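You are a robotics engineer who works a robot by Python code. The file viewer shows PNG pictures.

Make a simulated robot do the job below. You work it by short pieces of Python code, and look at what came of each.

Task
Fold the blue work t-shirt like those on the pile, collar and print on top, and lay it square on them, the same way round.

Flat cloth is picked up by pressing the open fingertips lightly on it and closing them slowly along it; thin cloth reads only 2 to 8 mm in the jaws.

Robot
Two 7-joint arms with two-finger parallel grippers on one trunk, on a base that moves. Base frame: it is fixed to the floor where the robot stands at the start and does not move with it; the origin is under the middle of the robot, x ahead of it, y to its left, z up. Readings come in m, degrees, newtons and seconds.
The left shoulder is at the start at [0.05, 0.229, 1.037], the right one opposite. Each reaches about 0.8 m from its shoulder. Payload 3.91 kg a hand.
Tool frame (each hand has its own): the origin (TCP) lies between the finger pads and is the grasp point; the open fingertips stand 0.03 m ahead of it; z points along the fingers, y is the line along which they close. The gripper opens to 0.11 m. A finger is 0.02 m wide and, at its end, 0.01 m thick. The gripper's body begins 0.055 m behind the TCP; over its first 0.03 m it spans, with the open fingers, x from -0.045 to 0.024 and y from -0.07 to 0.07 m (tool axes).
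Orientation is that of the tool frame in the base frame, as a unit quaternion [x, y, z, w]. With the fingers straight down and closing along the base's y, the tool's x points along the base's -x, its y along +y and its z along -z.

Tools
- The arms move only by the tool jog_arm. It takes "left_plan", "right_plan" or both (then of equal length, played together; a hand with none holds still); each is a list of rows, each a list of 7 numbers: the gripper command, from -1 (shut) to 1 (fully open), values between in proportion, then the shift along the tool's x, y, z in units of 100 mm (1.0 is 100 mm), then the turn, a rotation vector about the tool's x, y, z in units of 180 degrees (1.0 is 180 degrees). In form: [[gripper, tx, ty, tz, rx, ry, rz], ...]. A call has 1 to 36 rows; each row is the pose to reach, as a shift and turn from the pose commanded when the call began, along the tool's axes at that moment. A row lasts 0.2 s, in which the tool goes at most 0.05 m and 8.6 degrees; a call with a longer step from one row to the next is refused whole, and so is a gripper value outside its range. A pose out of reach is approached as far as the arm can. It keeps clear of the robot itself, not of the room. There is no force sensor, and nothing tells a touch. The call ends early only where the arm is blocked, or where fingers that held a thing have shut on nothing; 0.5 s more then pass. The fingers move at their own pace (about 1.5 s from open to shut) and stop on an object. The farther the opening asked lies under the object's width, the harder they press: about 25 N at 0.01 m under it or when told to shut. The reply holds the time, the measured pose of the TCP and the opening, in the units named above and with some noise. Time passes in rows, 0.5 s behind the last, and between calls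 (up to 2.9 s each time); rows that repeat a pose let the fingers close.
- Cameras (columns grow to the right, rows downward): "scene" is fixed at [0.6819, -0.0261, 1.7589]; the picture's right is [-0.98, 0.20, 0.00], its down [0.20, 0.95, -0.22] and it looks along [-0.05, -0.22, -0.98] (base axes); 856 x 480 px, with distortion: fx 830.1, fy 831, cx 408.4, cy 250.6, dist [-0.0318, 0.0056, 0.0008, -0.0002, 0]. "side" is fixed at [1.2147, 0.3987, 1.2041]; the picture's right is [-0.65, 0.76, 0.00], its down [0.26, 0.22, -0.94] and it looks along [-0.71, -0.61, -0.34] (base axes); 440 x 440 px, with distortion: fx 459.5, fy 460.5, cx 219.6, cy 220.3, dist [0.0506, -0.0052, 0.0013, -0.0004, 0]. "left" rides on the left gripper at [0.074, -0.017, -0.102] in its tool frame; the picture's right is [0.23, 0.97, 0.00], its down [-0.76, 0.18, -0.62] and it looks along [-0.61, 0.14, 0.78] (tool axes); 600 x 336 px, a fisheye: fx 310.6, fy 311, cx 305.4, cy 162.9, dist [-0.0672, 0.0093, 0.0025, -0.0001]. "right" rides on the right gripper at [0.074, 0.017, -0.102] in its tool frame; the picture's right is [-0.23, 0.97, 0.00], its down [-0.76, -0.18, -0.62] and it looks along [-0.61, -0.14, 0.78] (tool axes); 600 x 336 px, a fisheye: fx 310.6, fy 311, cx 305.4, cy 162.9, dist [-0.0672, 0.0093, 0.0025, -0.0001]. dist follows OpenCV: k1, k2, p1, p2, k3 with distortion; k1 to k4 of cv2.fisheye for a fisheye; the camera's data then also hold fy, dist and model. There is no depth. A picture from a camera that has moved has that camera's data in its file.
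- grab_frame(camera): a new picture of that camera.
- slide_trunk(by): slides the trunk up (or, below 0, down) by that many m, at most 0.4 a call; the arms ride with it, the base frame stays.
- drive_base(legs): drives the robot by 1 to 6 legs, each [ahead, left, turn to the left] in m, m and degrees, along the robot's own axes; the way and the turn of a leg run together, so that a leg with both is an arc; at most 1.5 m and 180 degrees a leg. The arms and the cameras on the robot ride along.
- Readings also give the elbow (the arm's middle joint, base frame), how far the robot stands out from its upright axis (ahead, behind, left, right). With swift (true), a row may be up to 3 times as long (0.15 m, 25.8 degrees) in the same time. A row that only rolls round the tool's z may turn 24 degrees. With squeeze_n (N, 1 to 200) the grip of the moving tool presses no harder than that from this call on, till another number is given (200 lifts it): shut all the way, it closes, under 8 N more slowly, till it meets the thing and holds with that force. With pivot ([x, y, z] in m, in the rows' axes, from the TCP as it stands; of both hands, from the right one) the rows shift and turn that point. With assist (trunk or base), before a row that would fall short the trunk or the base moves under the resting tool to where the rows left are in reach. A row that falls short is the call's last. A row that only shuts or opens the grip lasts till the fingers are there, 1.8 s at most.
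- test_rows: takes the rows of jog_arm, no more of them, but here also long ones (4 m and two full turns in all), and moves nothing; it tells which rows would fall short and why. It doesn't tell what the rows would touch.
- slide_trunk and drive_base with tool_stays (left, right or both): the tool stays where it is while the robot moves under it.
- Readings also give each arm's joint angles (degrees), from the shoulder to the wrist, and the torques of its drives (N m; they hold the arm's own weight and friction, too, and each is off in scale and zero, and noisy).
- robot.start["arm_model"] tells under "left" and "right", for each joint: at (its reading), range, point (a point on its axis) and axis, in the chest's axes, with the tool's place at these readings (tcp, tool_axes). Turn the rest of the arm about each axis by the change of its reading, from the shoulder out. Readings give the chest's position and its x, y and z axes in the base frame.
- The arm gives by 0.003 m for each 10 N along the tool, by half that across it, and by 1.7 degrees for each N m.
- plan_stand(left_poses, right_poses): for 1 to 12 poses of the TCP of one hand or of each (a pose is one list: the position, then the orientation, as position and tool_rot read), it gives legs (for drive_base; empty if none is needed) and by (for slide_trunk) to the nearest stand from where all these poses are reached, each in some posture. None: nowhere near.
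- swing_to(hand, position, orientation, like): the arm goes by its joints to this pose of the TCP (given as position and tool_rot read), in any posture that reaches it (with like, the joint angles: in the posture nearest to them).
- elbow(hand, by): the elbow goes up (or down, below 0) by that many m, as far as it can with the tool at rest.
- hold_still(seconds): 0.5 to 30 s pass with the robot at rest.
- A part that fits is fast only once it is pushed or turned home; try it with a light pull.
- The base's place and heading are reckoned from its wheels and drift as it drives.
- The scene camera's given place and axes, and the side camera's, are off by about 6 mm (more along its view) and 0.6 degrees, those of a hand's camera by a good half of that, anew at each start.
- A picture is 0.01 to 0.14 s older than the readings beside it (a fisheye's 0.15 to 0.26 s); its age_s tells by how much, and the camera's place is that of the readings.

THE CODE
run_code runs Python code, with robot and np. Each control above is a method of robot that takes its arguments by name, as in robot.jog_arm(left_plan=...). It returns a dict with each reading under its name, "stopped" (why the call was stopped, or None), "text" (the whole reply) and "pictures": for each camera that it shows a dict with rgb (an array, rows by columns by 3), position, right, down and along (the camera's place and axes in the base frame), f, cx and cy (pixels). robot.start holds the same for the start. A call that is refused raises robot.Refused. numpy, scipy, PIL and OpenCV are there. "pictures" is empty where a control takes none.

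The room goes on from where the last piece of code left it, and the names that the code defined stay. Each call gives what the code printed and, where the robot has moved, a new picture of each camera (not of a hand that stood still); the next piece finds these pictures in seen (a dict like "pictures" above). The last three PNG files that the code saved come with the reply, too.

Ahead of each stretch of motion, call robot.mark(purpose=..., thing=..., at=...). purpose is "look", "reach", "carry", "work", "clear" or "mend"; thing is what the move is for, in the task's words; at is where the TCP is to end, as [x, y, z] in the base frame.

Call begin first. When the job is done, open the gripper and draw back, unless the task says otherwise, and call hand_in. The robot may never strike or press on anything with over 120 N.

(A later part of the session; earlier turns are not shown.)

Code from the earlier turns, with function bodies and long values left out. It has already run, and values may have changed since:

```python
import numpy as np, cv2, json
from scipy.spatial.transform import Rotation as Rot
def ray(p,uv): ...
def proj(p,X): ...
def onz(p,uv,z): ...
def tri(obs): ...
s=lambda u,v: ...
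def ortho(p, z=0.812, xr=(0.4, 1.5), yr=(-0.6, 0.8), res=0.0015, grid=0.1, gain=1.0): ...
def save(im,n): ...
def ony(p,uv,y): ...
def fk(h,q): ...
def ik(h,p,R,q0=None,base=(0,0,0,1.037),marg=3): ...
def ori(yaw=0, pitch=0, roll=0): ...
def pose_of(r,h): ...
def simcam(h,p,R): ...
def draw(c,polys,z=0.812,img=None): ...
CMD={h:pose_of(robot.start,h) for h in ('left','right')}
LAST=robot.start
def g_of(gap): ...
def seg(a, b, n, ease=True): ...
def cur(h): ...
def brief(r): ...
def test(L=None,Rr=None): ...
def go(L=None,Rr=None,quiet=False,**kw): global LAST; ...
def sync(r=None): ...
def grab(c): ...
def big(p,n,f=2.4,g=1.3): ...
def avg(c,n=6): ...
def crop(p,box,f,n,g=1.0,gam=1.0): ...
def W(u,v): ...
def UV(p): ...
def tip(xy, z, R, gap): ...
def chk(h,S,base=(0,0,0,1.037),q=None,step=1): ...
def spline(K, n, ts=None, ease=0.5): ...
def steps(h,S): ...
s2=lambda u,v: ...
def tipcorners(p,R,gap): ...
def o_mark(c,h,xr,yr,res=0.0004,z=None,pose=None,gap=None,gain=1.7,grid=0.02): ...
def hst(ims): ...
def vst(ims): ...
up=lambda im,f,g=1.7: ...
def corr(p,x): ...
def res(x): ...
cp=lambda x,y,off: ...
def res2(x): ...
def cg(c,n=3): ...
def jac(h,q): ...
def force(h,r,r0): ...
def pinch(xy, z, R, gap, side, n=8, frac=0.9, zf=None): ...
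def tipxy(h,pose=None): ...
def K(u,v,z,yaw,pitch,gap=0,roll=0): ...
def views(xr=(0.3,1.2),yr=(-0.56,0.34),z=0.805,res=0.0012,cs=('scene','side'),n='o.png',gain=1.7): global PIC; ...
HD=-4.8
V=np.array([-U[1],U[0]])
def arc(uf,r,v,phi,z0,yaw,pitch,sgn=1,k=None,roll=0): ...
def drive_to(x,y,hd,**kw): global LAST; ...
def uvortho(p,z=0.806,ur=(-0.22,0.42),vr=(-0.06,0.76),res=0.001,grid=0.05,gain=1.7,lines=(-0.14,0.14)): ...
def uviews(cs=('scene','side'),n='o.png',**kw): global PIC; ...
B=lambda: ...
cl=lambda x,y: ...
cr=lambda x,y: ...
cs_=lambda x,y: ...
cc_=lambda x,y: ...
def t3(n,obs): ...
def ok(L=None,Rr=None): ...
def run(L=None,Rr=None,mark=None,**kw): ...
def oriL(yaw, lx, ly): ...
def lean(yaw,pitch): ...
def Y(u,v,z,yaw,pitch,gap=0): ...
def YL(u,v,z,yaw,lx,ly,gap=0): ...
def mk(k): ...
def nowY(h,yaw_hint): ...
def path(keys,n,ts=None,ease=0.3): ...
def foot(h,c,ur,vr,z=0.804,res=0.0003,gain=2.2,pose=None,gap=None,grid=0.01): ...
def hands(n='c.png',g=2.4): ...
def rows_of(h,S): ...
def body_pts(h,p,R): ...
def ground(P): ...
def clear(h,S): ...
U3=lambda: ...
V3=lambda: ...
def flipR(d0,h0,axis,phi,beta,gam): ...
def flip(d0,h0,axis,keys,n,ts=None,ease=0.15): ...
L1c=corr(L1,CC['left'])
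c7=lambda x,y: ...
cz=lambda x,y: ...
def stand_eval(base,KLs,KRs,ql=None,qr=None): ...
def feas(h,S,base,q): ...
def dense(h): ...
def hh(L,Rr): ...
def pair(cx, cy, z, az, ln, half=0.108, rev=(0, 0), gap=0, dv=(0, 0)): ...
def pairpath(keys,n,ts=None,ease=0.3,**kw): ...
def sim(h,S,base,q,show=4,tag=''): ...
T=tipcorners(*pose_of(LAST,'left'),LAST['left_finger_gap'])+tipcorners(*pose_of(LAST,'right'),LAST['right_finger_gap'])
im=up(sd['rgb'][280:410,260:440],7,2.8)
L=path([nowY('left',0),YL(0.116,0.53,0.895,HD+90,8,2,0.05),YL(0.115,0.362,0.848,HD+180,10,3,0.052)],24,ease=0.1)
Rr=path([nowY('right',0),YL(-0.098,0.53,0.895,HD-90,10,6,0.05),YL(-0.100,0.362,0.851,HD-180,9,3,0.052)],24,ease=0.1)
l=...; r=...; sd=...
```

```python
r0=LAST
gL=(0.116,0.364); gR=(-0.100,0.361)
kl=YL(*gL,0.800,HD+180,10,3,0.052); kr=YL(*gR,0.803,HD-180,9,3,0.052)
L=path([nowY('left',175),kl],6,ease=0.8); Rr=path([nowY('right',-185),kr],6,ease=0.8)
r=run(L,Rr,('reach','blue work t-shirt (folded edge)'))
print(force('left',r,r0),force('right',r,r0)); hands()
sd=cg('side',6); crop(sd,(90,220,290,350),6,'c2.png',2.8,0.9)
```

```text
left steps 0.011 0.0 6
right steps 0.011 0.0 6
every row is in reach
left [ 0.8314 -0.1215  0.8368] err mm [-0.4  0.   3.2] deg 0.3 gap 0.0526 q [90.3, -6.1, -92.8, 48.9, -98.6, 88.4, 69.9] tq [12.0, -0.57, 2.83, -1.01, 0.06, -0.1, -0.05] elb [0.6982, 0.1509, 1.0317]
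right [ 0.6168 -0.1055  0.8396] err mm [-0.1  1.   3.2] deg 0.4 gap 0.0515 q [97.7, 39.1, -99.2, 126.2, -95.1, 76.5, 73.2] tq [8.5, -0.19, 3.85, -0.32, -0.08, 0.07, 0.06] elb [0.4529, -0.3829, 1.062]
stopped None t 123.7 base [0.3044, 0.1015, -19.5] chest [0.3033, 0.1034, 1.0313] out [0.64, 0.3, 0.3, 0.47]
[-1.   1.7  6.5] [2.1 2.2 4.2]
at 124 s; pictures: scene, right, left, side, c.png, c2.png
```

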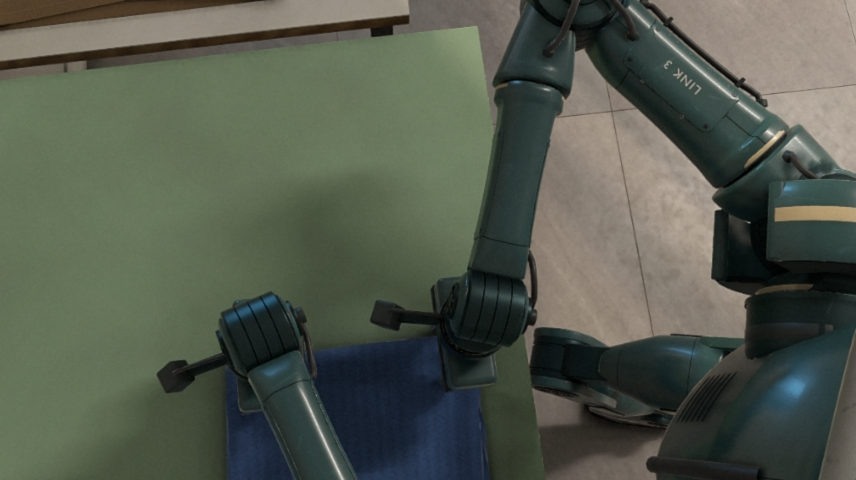

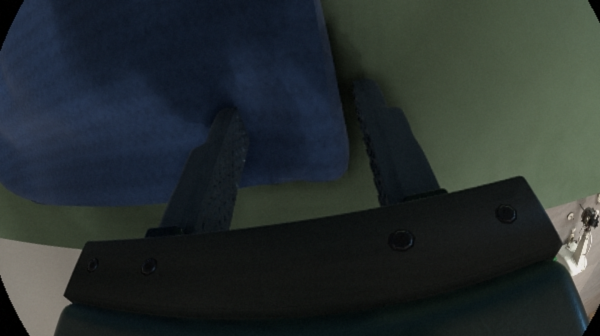

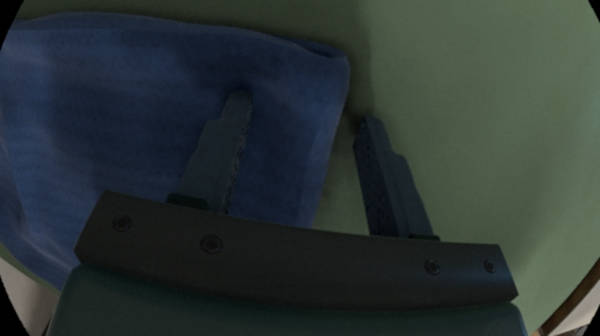

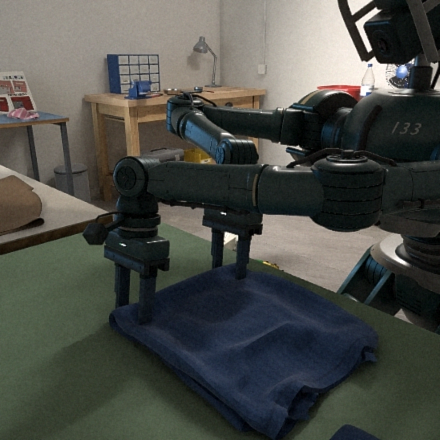

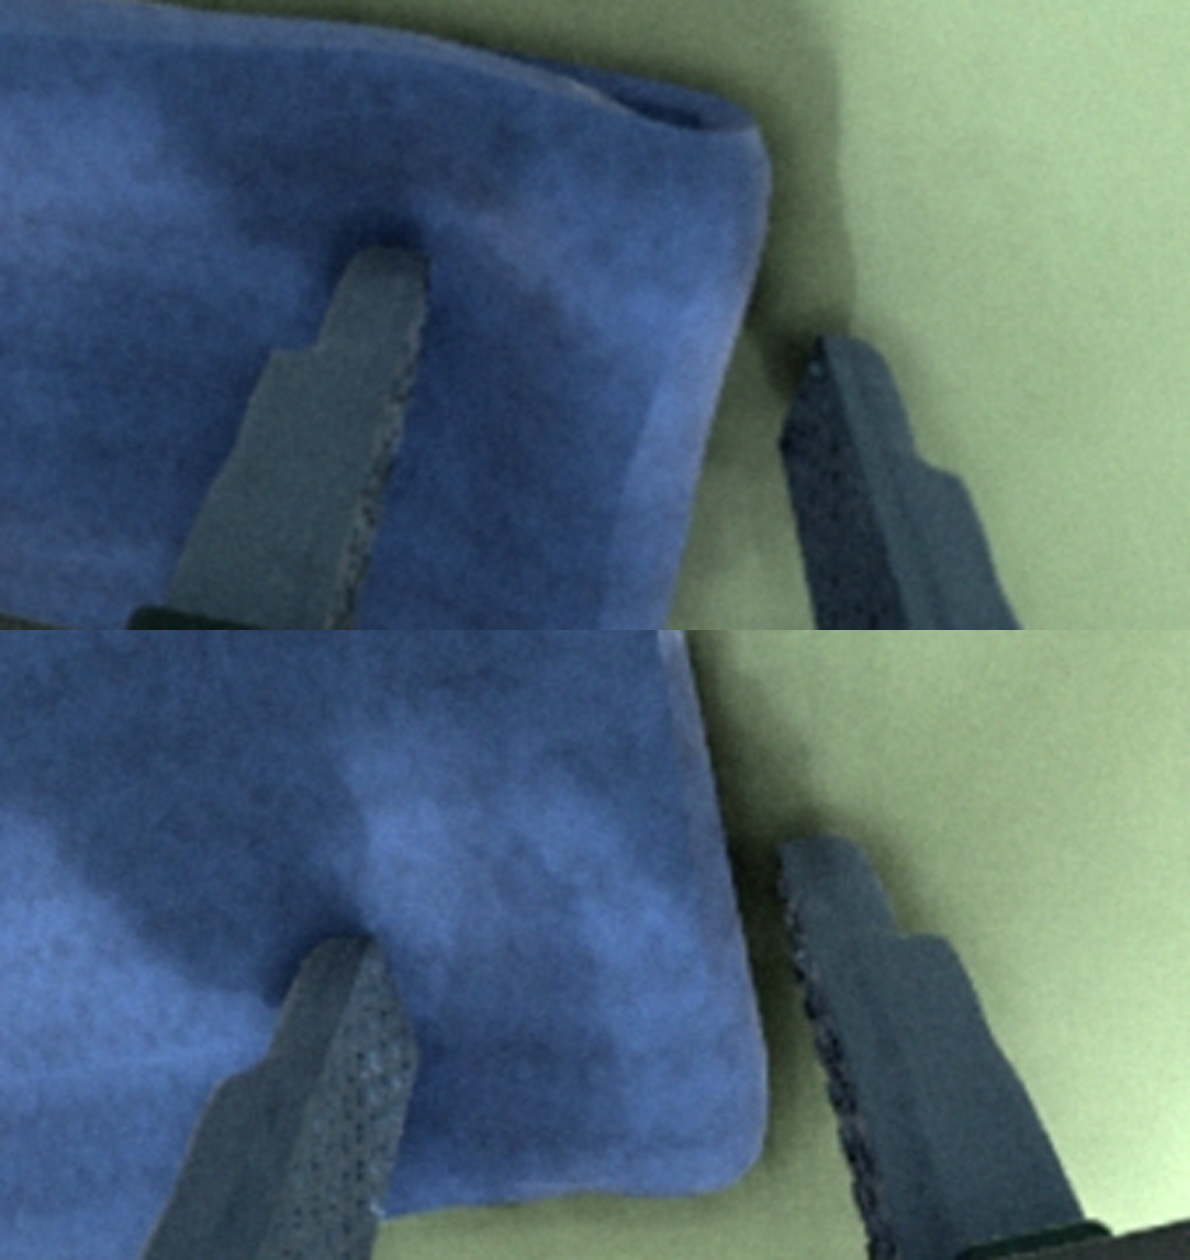

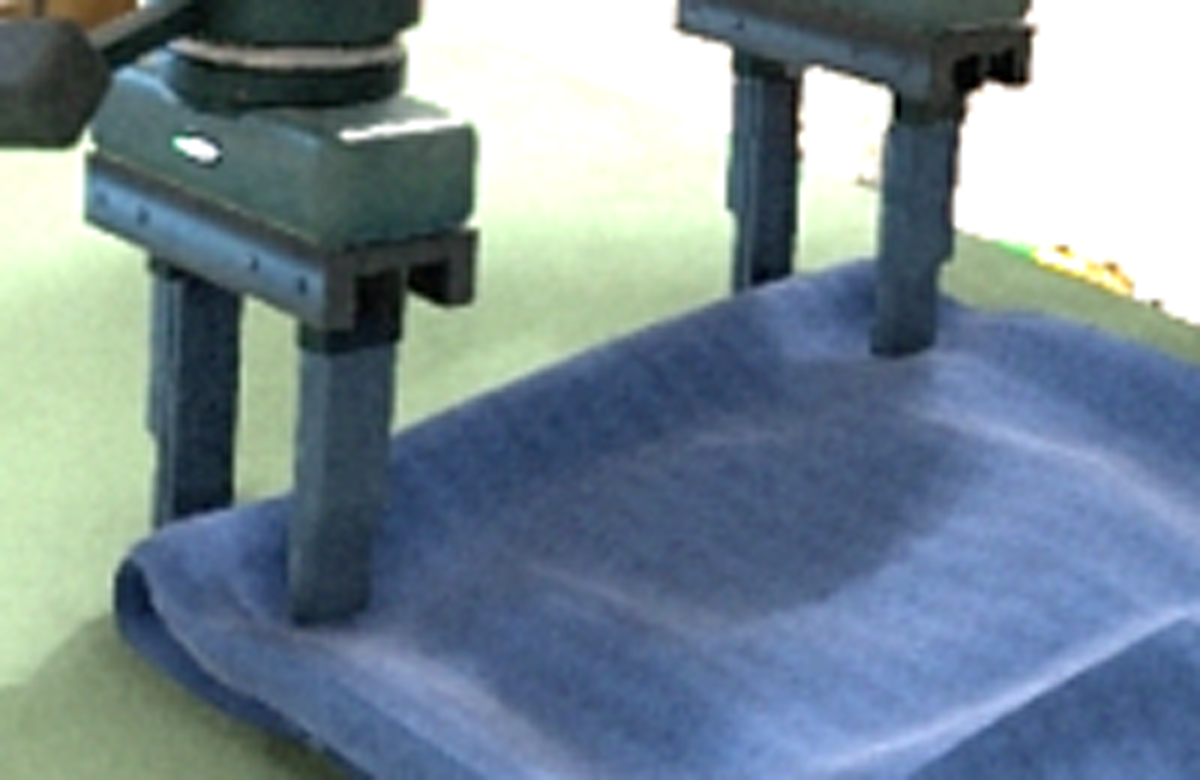

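```python
def pinchY(k,dirv,n=9,gend=0.010):
    S=[]; g0=k[6]
    for i in range(1,n+1):
        gp=g0*(1-i/n); kk=list(k); sh=0.95*(g0-max(gp,gend))/2; kk[0]+=dirv[0]*sh; kk[1]+=dirv[1]*sh; kk[6]=gp; kk[2]+=0.0005*i/n; S.append(mk(kk))
    return S
L=pinchY(kl,V); Rr=pinchY(kr,V)
r=run(L,Rr,('work','blue work t-shirt (grip the folded edge)'))
print(force('left',r,r0),force('right',r,r0)); hands()
sd=cg('side',6); crop(sd,(90,220,290,350),6,'c2.png',2.8,0.9)
print(UV(tipxy('left')),UV(tipxy('right')))
```

```text
left steps 0.003 0.0 9
right steps 0.003 0.0 9
every row is in reach
left [ 0.8322 -0.1029  0.8381] err mm [-1.3 -1.2  5.7] deg 0.4 gap 0.0079 q [90.5, -1.2, -92.5, 56.0, -98.4, 88.4, 71.9] tq [10.52, 1.47, 2.29, -1.03, -0.08, 0.32, -0.08] elb [0.7109, 0.1749, 1.0329]
right [ 0.6184 -0.0863  0.8401] err mm [-0.1  0.3  4.8] deg 0.7 gap 0.0076 q [97.5, 35.4, -98.6, 125.8, -95.7, 76.9, 76.7] tq [7.39, -0.76, 2.38, 0.56, 0.55, 0.08, 0.12] elb [0.469, -0.3709, 1.062]
stopped None t 126.4 base [0.3045, 0.1015, -19.5] chest [0.3031, 0.1035, 1.0311] out [0.64, 0.3, 0.3, 0.46]
[ 0.1 -1.7  8.5] [4.4 2.4 7.3]
[0.116   0.38395] [-0.1      0.38095]
at 126 s; pictures: scene, right, left, side, c.png, c2.png
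```

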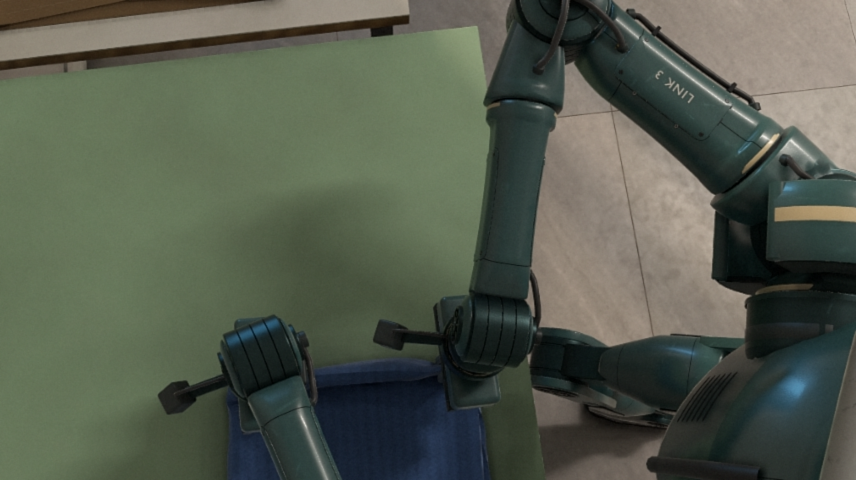

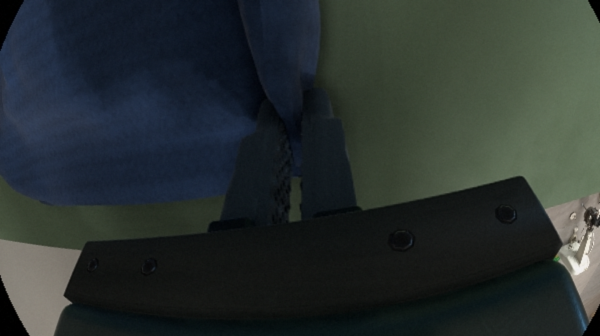

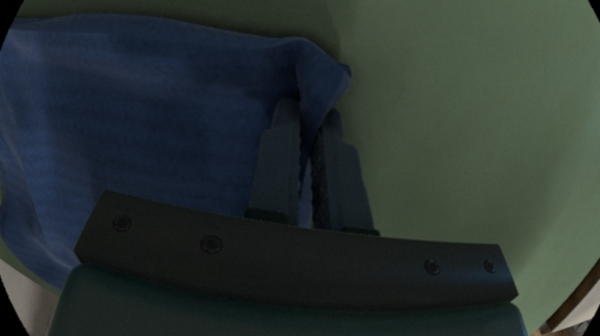

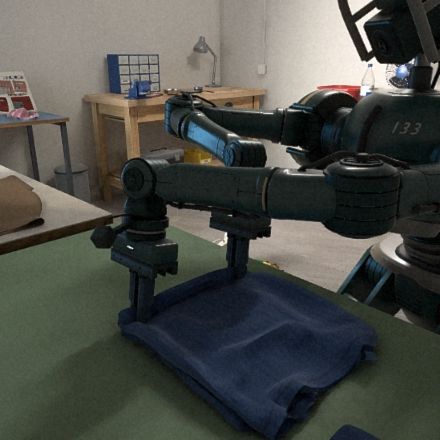

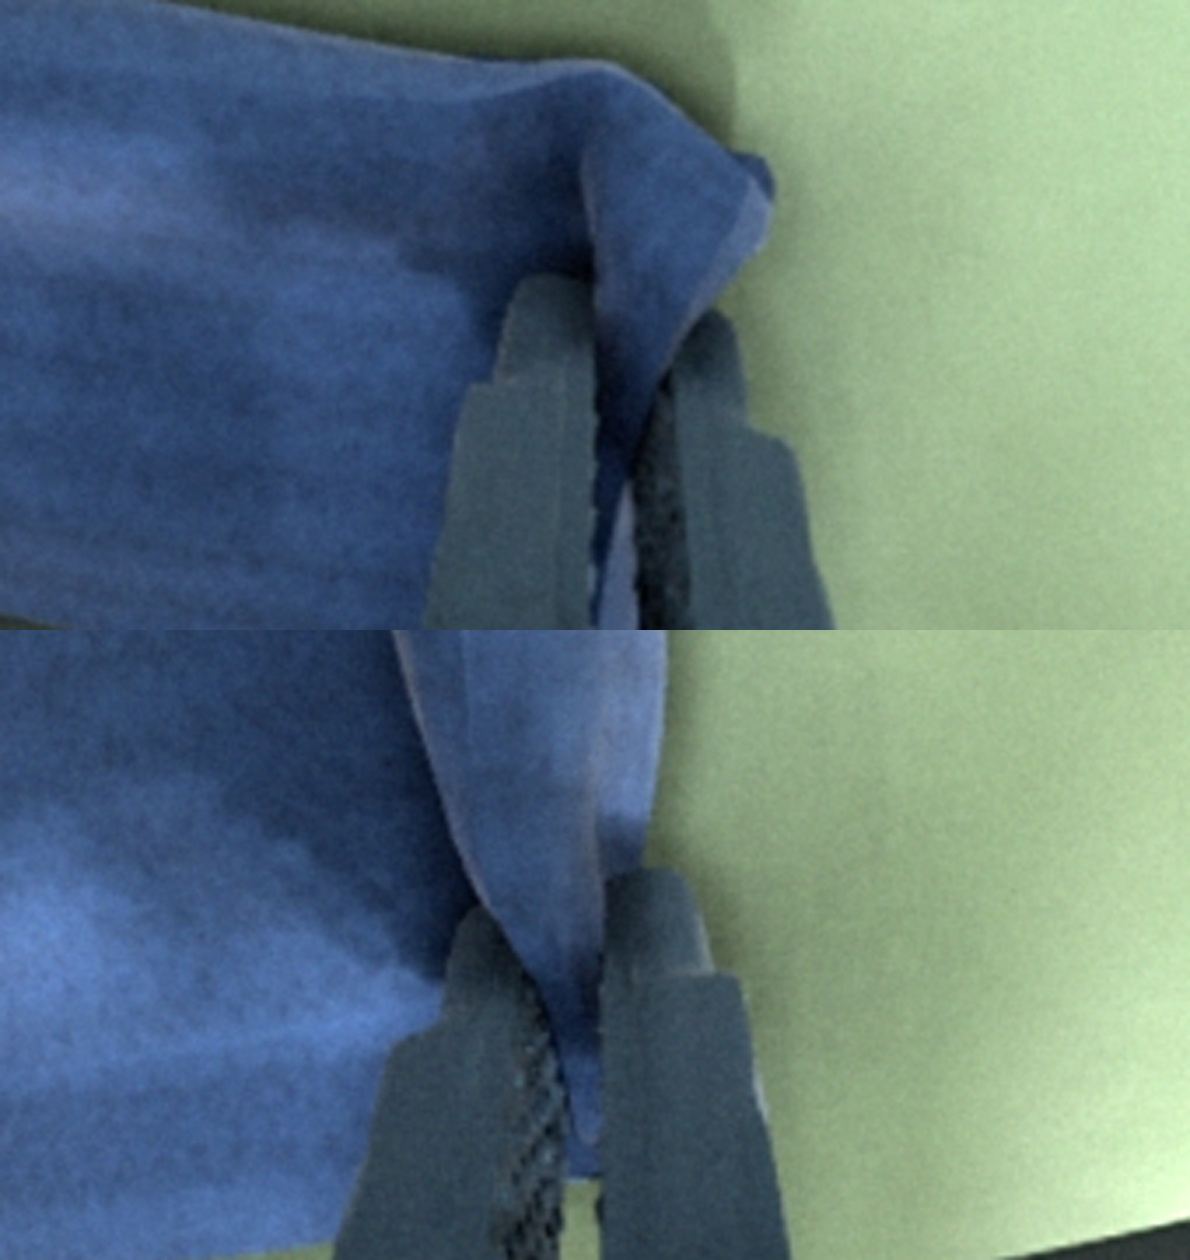

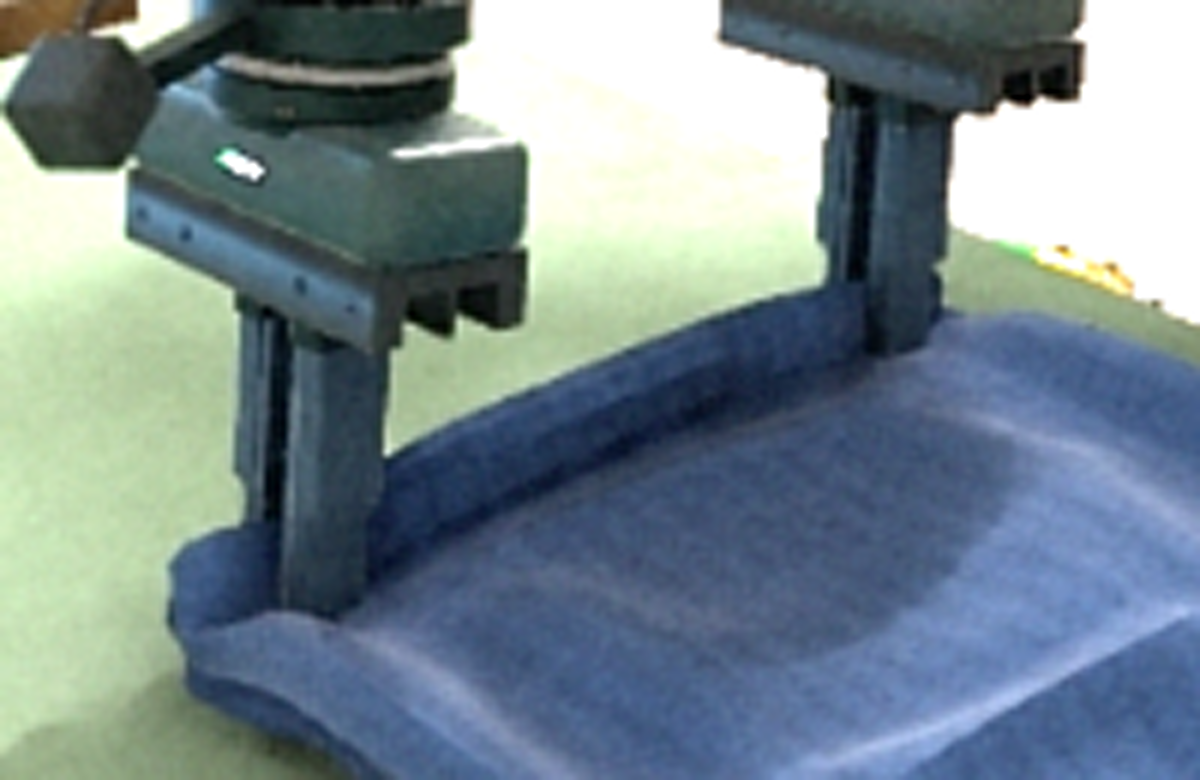

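```python
def nowpair():
    a,b=tipxy('left'),tipxy('right'); c=(a+b)/2; d=a-b; az=np.degrees(np.arctan2(d[1],d[0]))-90
    f=np.array([np.cos(np.radians(az)),np.sin(np.radians(az))]); e=np.array([-f[1],f[0]])
    ls=[np.array(nowY(h,0)[4:6]) for h in('left','right')]
    return [c[0],c[1],c[2],az,float((ls[0]+ls[1])@f/2),float(ls[0]@e),float(ls[1]@e)],np.linalg.norm(d[:2])/2
k0,HALF=nowpair(); print(np.round(k0,3),HALF)
RV=dict(rev=(1,1),half=HALF)
lift=[k0,(k0[0]+0.004,k0[1]+0.025,0.87,k0[3]+1,4,9,9),(k0[0]+0.015,k0[1]+0.06,0.95,k0[3]+5,15,7,9),(k0[0]+0.03,k0[1]+0.085,1.025,k0[3]+14,26,5,8)]
L,Rr=pairpath(lift,14,ts=[0,.32,.66,1],ease=0.5,**RV)
print(hh(L,Rr),ok(L,Rr))
Bb=B(); ql=sim('left',L,Bb,LAST['left_joint angles'],show=14)[0]; qr=sim('right',Rr,Bb,LAST['right_joint angles'],show=14)[0]
def moved(k,b0,b1):
    th=np.radians(b1[2]-b0[2]); d=np.array(k[:2])-np.array(b0[:2]); Rz=np.array([[np.cos(th),-np.sin(th)],[np.sin(th),np.cos(th)]])
    return (*(np.array(b1[:2])+Rz@d),k[2]+b1[3]-b0[3],k[3]+b1[2]-b0[2],*k[4:])
for Cb in [(0.42,0.15,15,1.231),(0.42,0.11,18,1.231),(0.42,0.18,8,1.231)]:
    k1=moved(lift[-1],Bb,Cb); print('C',Cb,np.round(k1,2))
    reach=[k1,(1.02,0.34,1.225,-18,50,3,7),(1.165,0.395,1.205,0,70,4,7)]
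    lay=[reach[-1],(1.11,0.395,1.11,0,62,3,7),(1.0,0.395,0.99,0,52,2,6),(0.89,0.395,0.885,0,42,0,5)]
    A=pairpath(reach,12,**RV); Bq=pairpath(lay,12,**RV)
    print(min(hh(A[0]+Bq[0],A[1]+Bq[1])))
    print(sim('left',A[0]+Bq[0],Cb,ql,show=6)[1:],sim('right',A[1]+Bq[1],Cb,qr,show=12)[1:])
```

```text
[ 7.3100e-01 -9.3000e-02  8.0400e-01 -9.4004e+01 -3.6560e+00  9.7660e+00
  8.7690e+00] 0.10801041616436813
left steps 0.026 3.3 14
right steps 0.024 3.3 14
every row is in reach
[49, 49, 49, 50, 51, 52, 53, 55, 56, 57, 58, 59, 59, 59] True
     l 13 [102  32 -72  81 -84  89  81] 0.000 0 elbow [0.73 0.35 1.09]
     r 13 [124   5 -87  98 -75 110  61] 0.000 0 elbow [ 0.51 -0.22  1.21]
C (0.42, 0.15, 15, 1.231) [  0.86   0.32   1.22 -45.5   26.     5.     8.  ]
58
     l 5 [  95   32  -72   75 -103   62  101] 0.000 0 elbow [0.63 0.6  1.26]
     l 11 [  88   22  -75   54 -132   36  120] 0.000 0 elbow [0.67 0.55 1.23]
     l 17 [  75   39  -78   83 -140   45  134] 0.000 0 elbow [0.6  0.62 1.17]
     l 23 [  58   56  -84  106 -148   45  145] 0.000 0 elbow [0.5  0.66 1.13]
     r 11 [ 109    6 -115   63 -136   58    6] 0.000 0 elbow [0.82 0.   1.32]
     r 23 [  87    3 -121   97 -140   78   39] 0.000 0 elbow [0.83 0.03 1.2 ]
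(np.float64(0.0), np.float64(0.663)) (np.float64(0.0), np.float64(0.025))
C (0.42, 0.11, 18, 1.231) [  0.85   0.3    1.22 -42.5   26.     5.     8.  ]
58
     l 5 [ 95  30 -71  67 -99  61  92] 0.000 0 elbow [0.62 0.56 1.26]
     l 11 [  89   17  -74   43 -120   31  105] 0.000 0 elbow [0.66 0.51 1.23]
     l 17 [  76   36  -78   76 -133   40  125] 0.000 0 elbow [0.59 0.58 1.17]
     l 23 [  59   55  -83  100 -141   41  136] 0.000 0 elbow [0.48 0.63 1.13]
     r 11 [ 109    3 -117   57 -133   58    5] 0.000 0 elbow [0.82 0.   1.32]
     r 23 [  87   -1 -121   92 -136   77   39] 0.000 0 elbow [0.82 0.03 1.2 ]
(np.float64(0.0), np.float64(0.626)) (np.float64(0.0), np.float64(0.026))
C (0.42, 0.18, 8, 1.231) [  0.88   0.29   1.22 -52.5   26.     5.     8.  ]
58
     l 5 [  95   41  -73   85 -107   64  109] 0.000 0 elbow [0.65 0.64 1.26]
     l 11 [  87   33  -74   68 -140   43  131] 0.000 0 elbow [0.68 0.6  1.22]
     l 17 [  73   47  -78   93 -145   50  143] 0.000 0 elbow [0.62 0.66 1.17]
     l 23 [  55   63  -84  114 -155   49  156] 0.000 0 elbow [0.53 0.7  1.14]
     r 11 [ 107    0 -113   58 -135   53    2] 0.000 0 elbow [0.79 0.02 1.32]
     r 23 [  86    0 -121   97 -142   75   36] 0.000 0 elbow [0.81 0.02 1.2 ]
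(np.float64(0.0), np.float64(0.696)) (np.float64(0.0), np.float64(0.018))
at 126 s; pictures: scene, side
```

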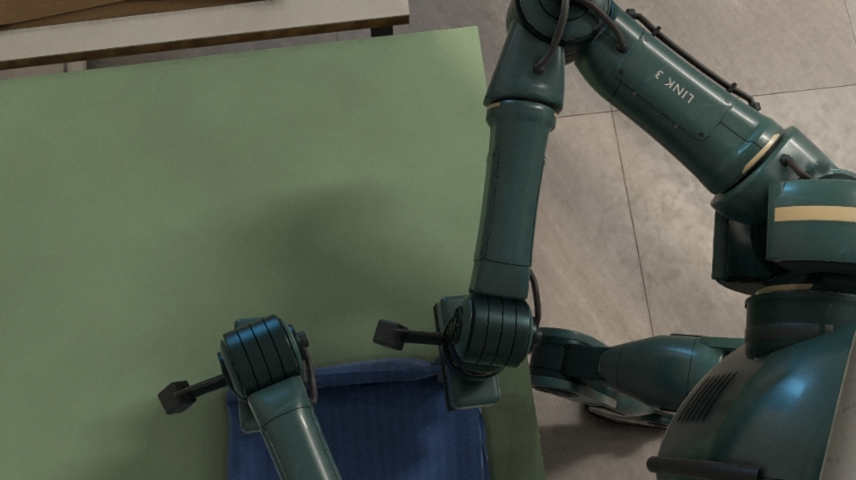

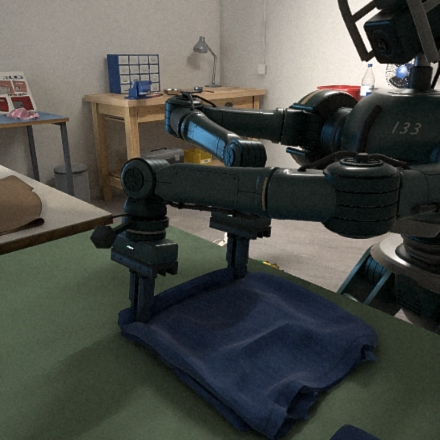

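```python
r=run(L,Rr,('carry','blue work t-shirt (folded)'))
sd=cg('side',4); crop(sd,(40,60,440,440),3,'c.png',2.6,0.9)
```

```text
left steps 0.026 3.3 14
right steps 0.024 3.3 14
every row is in reach
left [0.8623 0.0246 1.0529] err mm [-0.3  0.9  1. ] deg 0.3 gap 0.0074 q [101.6, 31.9, -71.9, 80.8, -84.1, 88.8, 81.1] tq [14.28, -0.83, 5.83, -1.43, -0.12, -0.53, -0.06] elb [0.7272, 0.3539, 1.0921]
right [ 0.6485 -0.0137  1.0516] err mm [ 0.1  0.4 -0.1] deg 0.1 gap 0.007 q [134.5, 4.7, -97.3, 98.4, -66.7, 100.2, 57.8] tq [9.8, 3.49, 4.43, -3.77, -0.36, 0.57, 0.14] elb [0.4841, -0.2088, 1.2471]
stopped None t 129.7 base [0.3044, 0.1015, -19.5] chest [0.3041, 0.1028, 1.0315] out [0.6, 0.3, 0.44, 0.3]
at 130 s; pictures: scene, right, left, side, c.png
```

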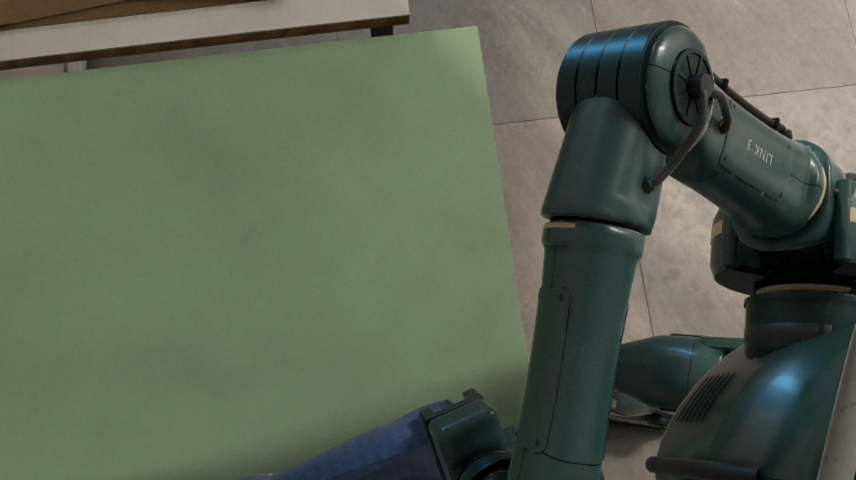

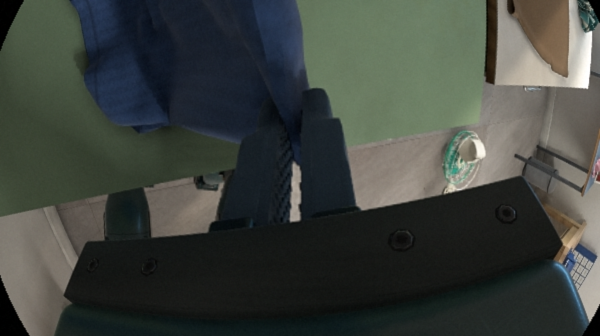

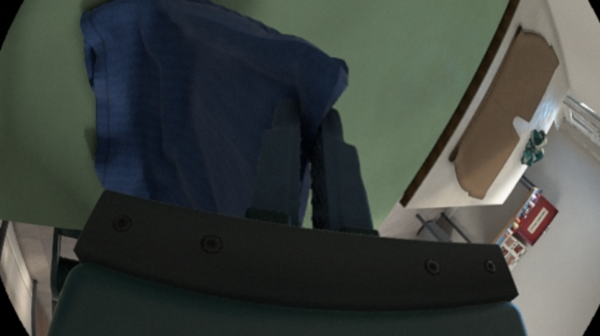

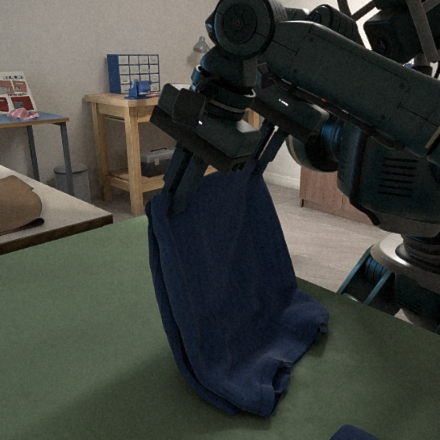

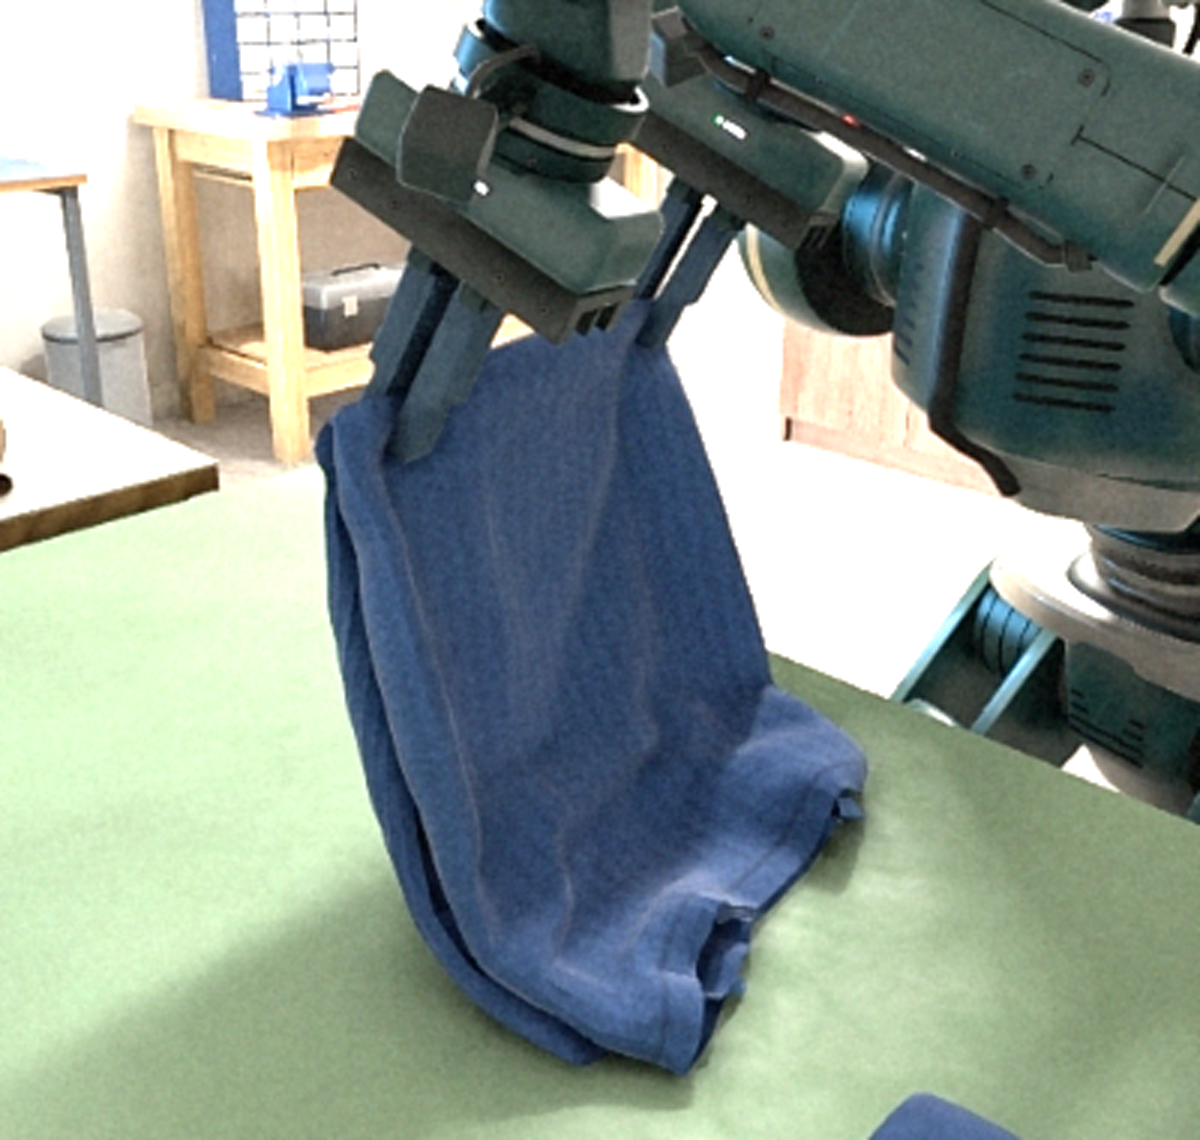

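```python
robot.mark(purpose='carry',thing='blue work t-shirt (folded)',at=list(map(float,CMD['left'][0]+[0,0,0.2])))
r=robot.slide_trunk(by=0.2); LAST=r; brief(r); sync()
sd=cg('side',4); crop(sd,(40,0,440,400),3,'c.png',2.6,0.9)
print(np.round(nowpair()[0],3))
```

```text
left [0.8628 0.0239 1.2507] err mm [  0.2   0.2 198.8] deg 0.2 gap 0.0074 q [101.4, 31.9, -72.0, 80.8, -84.2, 88.6, 81.1] tq [14.59, -0.93, 6.4, -1.38, 0.0, -0.51, -0.04] elb [0.7281, 0.3529, 1.2918]
right [ 0.6488 -0.0138  1.25  ] err mm [  0.4   0.3 198.3] deg 0.1 gap 0.007 q [134.5, 4.7, -97.5, 98.5, -66.6, 99.9, 57.9] tq [10.33, 3.42, 4.88, -4.19, -0.2, 0.68, 0.05] elb [0.4839, -0.2091, 1.4469]
stopped None t 133.3 base [0.3045, 0.1015, -19.5] chest [0.3044, 0.1031, 1.2314] out [0.6, 0.3, 0.44, 0.3]
[ 7.6100e-01 -7.0000e-03  1.2240e+00 -8.0035e+01  2.5989e+01  4.7910e+00
  8.0690e+00]
at 134 s; pictures: scene, right, left, side, c.png
```

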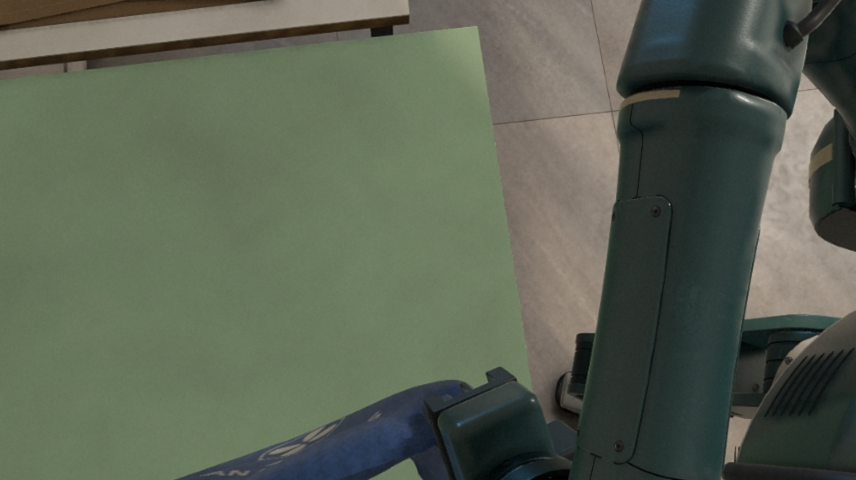

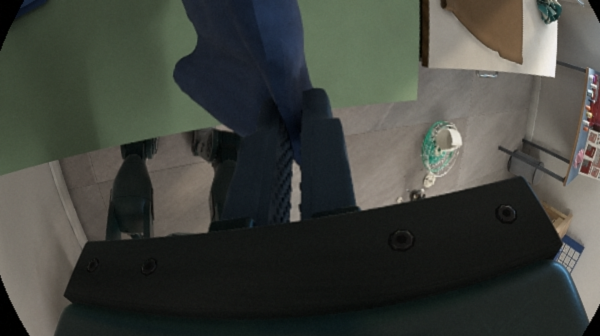

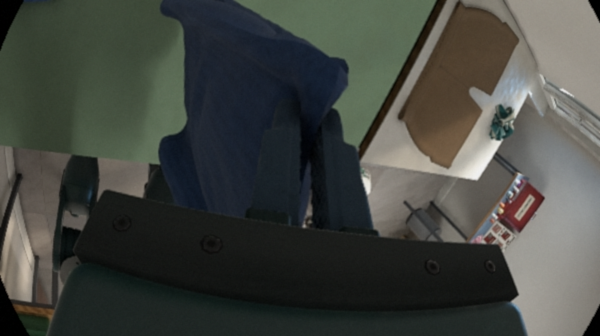

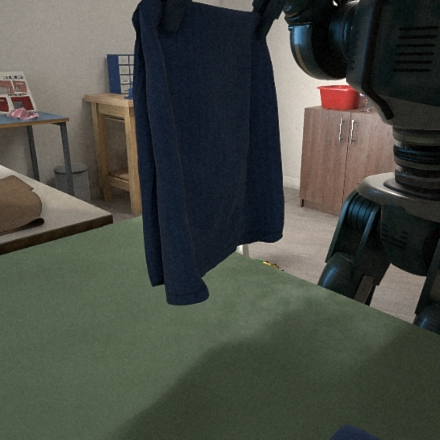

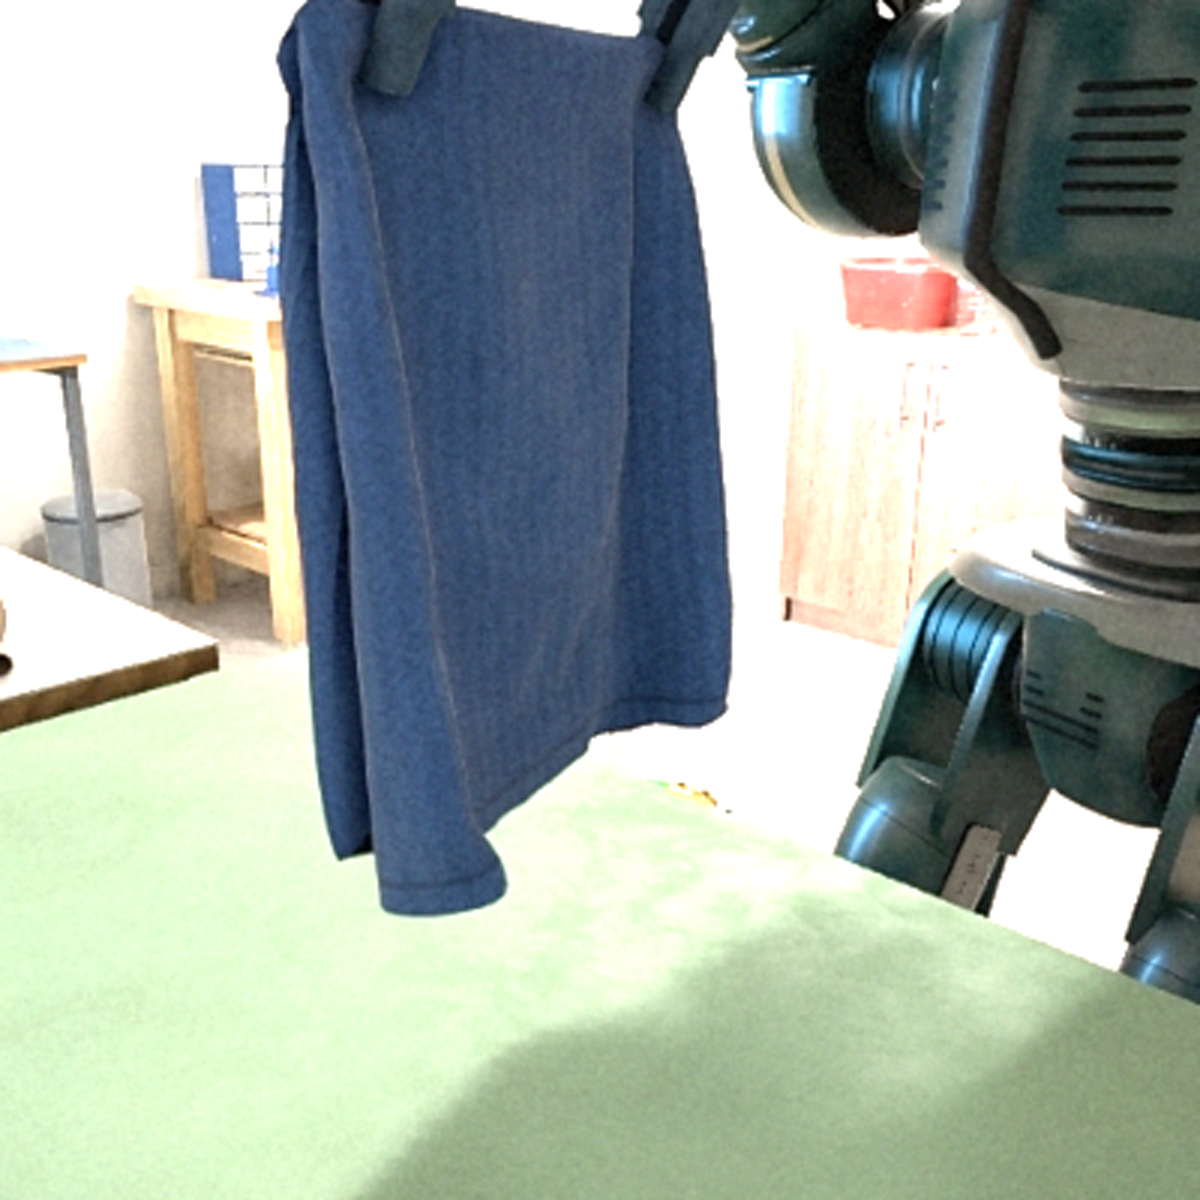

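```python
Bb=B(); Rb=Rot.from_euler('z',Bb[2],degrees=True).as_matrix(); ob=np.array([Bb[0],Bb[1],0])
def onplane(p,uv,p0,n):
    d=ray(p,uv); t=((np.array(p0)-p['position'])@n)/(d@n); return p['position']+d*t[:,None]
c3=lambda x,y:(40+(x+.5)/3-.5,(y+.5)/3-.5)
for yy in (-0.12,-0.16,-0.2):
    P=onplane(sd,[c3(945,580),c3(862,785),c3(836,850)],ob+Rb@[0,yy,0],Rb[:,1]); print(yy,((P-ob)@Rb).round(3).tolist())
P=onplane(sd,[c3(1140,470),c3(1025,680)],ob,Rb[:,1]); print('waist',((P-ob)@Rb).round(3).tolist())
sc=cg('scene',2)
for z in (0.03,0.5): print(z,((onz(sc,[(558,395),(577,340)],z)-ob)@Rb).round(3).tolist())
k0,_=nowpair(); f=np.array([np.cos(np.radians(k0[3])),np.sin(np.radians(k0[3])),0]); e=np.array([-f[1],f[0],0]); c=np.array(k0[:3])
l=cg('left'); r_=cg('right')
for n,ob_ in [('hem L',[(l,(163,10)),(sd,c3(500,895))]),('hem R',[(r_,(175,72)),(sd,c3(722,712))]),('hem R2',[(l,(162,140)),(sd,c3(722,712))])]:
    X,er=tri(ob_); print(n,'ahead',round((X-c)@f,3),'left',round((X-c)@e,3),'z',round(X[2]-c[2],3),er)
for a in (0.0,0.02): P=onplane(sd,[c3(338,858),c3(383,908),c3(590,745)],c+a*f,f); print(np.c_[(P-c)@e,P[:,2]-c[2]].round(3).tolist())
save(vst([up(l['rgb'][0:250,60:420],3,2.8),up(r_['rgb'][0:200,60:420],3,2.8)]),'c.png')
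```

```text
-0.12 [[0.023, -0.12, 0.906], [0.089, -0.12, 0.755], [0.11, -0.12, 0.706]]
-0.16 [[-0.018, -0.16, 0.889], [0.05, -0.16, 0.729], [0.073, -0.16, 0.677]]
-0.2 [[-0.06, -0.2, 0.872], [0.012, -0.2, 0.704], [0.036, -0.2, 0.649]]
waist [[-0.015, 0.0, 1.006], [0.067, 0.0, 0.875]]
0.03 [[0.097, -0.111, 0.03], [0.069, -0.23, 0.03]]
0.5 [[0.178, -0.079, 0.5], [0.158, -0.165, 0.5]]
hem L ahead -0.058 left 0.118 z -0.297 [0.001, 0.001]
hem R ahead -0.058 left -0.095 z -0.294 [0.0018, 0.0018]
hem R2 ahead -0.058 left -0.08 z -0.29 [0.0073, 0.0073]
[[0.145, -0.283], [0.118, -0.319], [-0.061, -0.312]]
[[0.122, -0.3], [0.093, -0.338], [-0.097, -0.33]]
at 134 s; pictures: c.png
```

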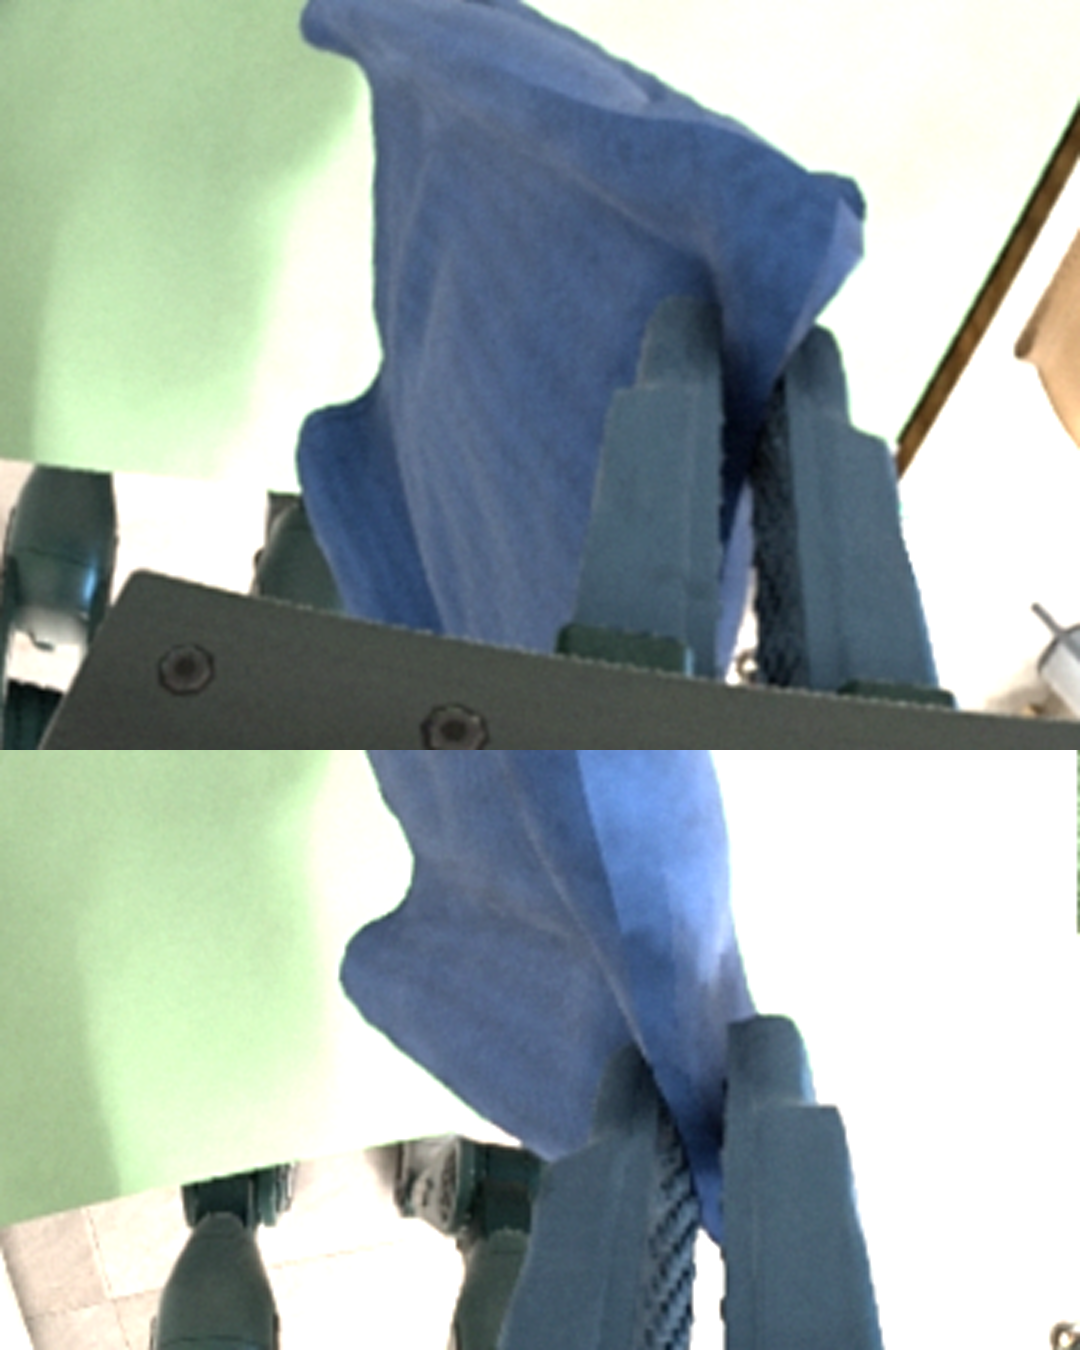

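```python
ql=LAST['left_joint angles']; qr=LAST['right_joint angles']; k0,_=nowpair(); Bb=B()
for Cb in [(0.405,0.12,12,1.231),(0.405,0.15,10,1.231),(0.405,0.13,8,1.231),(0.405,0.10,10,1.231)]:
    k1=moved(k0,Bb,Cb); print('C',Cb,np.round(k1,2))
    reach=[k1,(1.03,0.33,1.225,-20,54,5,9),(1.195,0.395,1.18,0,78,8,13)]
    lay=[reach[-1],(1.115,0.395,1.11,0,68,6,11),(1.02,0.395,1.035,0,62,4,9),(0.935,0.395,0.94,0,56,2,7),(0.887,0.395,0.88,0,50,0,5)]
    A=pairpath(reach,12,**RV); Bq=pairpath(lay,12,**RV)
    print(min(hh(A[0]+Bq[0],A[1]+Bq[1])))
    print(sim('left',A[0]+Bq[0],Cb,ql,show=12)[1:],sim('right',A[1]+Bq[1],Cb,qr,show=12)[1:])
```

```text
C (0.405, 0.12, 12, 1.231) [  0.85   0.26   1.22 -48.53  25.99   4.79   8.07]
59
     l 11 [  83   19  -70   39 -143   21  120] 0.000 0 elbow [0.68 0.5  1.2 ]
     l 23 [  44   62  -73  105 -160   36  149] 0.000 0 elbow [0.47 0.64 1.12]
     r 11 [ 102  -10 -131   37 -137   39   18] 0.000 0 elbow [0.78 0.04 1.28]
     r 23 [  91  -14 -133   86 -136   72   48] 0.000 0 elbow [0.77 0.06 1.22]
(np.float64(0.0), np.float64(0.637)) (np.float64(0.0), np.float64(0.056))
C (0.405, 0.15, 10, 1.231) [  0.86   0.28   1.22 -50.53  25.99   4.79   8.07]
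59
     l 11 [  81   22  -69   48 -153   27  131] 0.000 0 elbow [0.69 0.53 1.19]
     l 23 [  30   59  -57  109 -162   42  145] 0.000 0 elbow [0.47 0.65 1.09]
     r 11 [ 103   -7 -129   43 -141   39   20] 0.000 0 elbow [0.78 0.04 1.29]
     r 23 [  91  -11 -132   91 -140   73   48] 0.000 0 elbow [0.78 0.06 1.22]
(np.float64(0.0), np.float64(0.658)) (np.float64(0.0), np.float64(0.057))
C (0.405, 0.13, 8, 1.231) [  0.86   0.24   1.22 -52.53  25.99   4.79   8.07]
59
     l 11 [  80   27  -68   50 -151   26  128] 0.000 0 elbow [0.69 0.53 1.19]
     l 23 [  31   65  -60  109 -162   38  149] 0.000 0 elbow [0.47 0.65 1.11]
     r 11 [  99  -16 -130   28 -134   35   12] 0.000 0 elbow [0.76 0.05 1.26]
     r 23 [  91  -17 -133   85 -137   71   46] 0.000 0 elbow [0.76 0.05 1.22]
(np.float64(0.0), np.float64(0.646)) (np.float64(0.0), np.float64(0.053))
C (0.405, 0.1, 10, 1.231) [  0.86   0.23   1.22 -50.53  25.99   4.79   8.07]
59
     l 11 [  82   24  -69   41 -141   21  117] 0.000 0 elbow [0.68 0.49 1.2 ]
     l 23 [  42   66  -71  104 -159   32  149] 0.000 0 elbow [0.47 0.62 1.13]
     r 11 [  90  -22 -102   11 -151   34   -4] 0.000 0 elbow [0.75 0.06 1.23]
     r 23 [  73   -9 -112   80 -154   82   28] 0.000 0 elbow [ 0.77 -0.    1.14]
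(np.float64(0.0), np.float64(0.623)) (np.float64(0.0), np.float64(0.064))
at 134 s; pictures: none, as the robot has not moved
```

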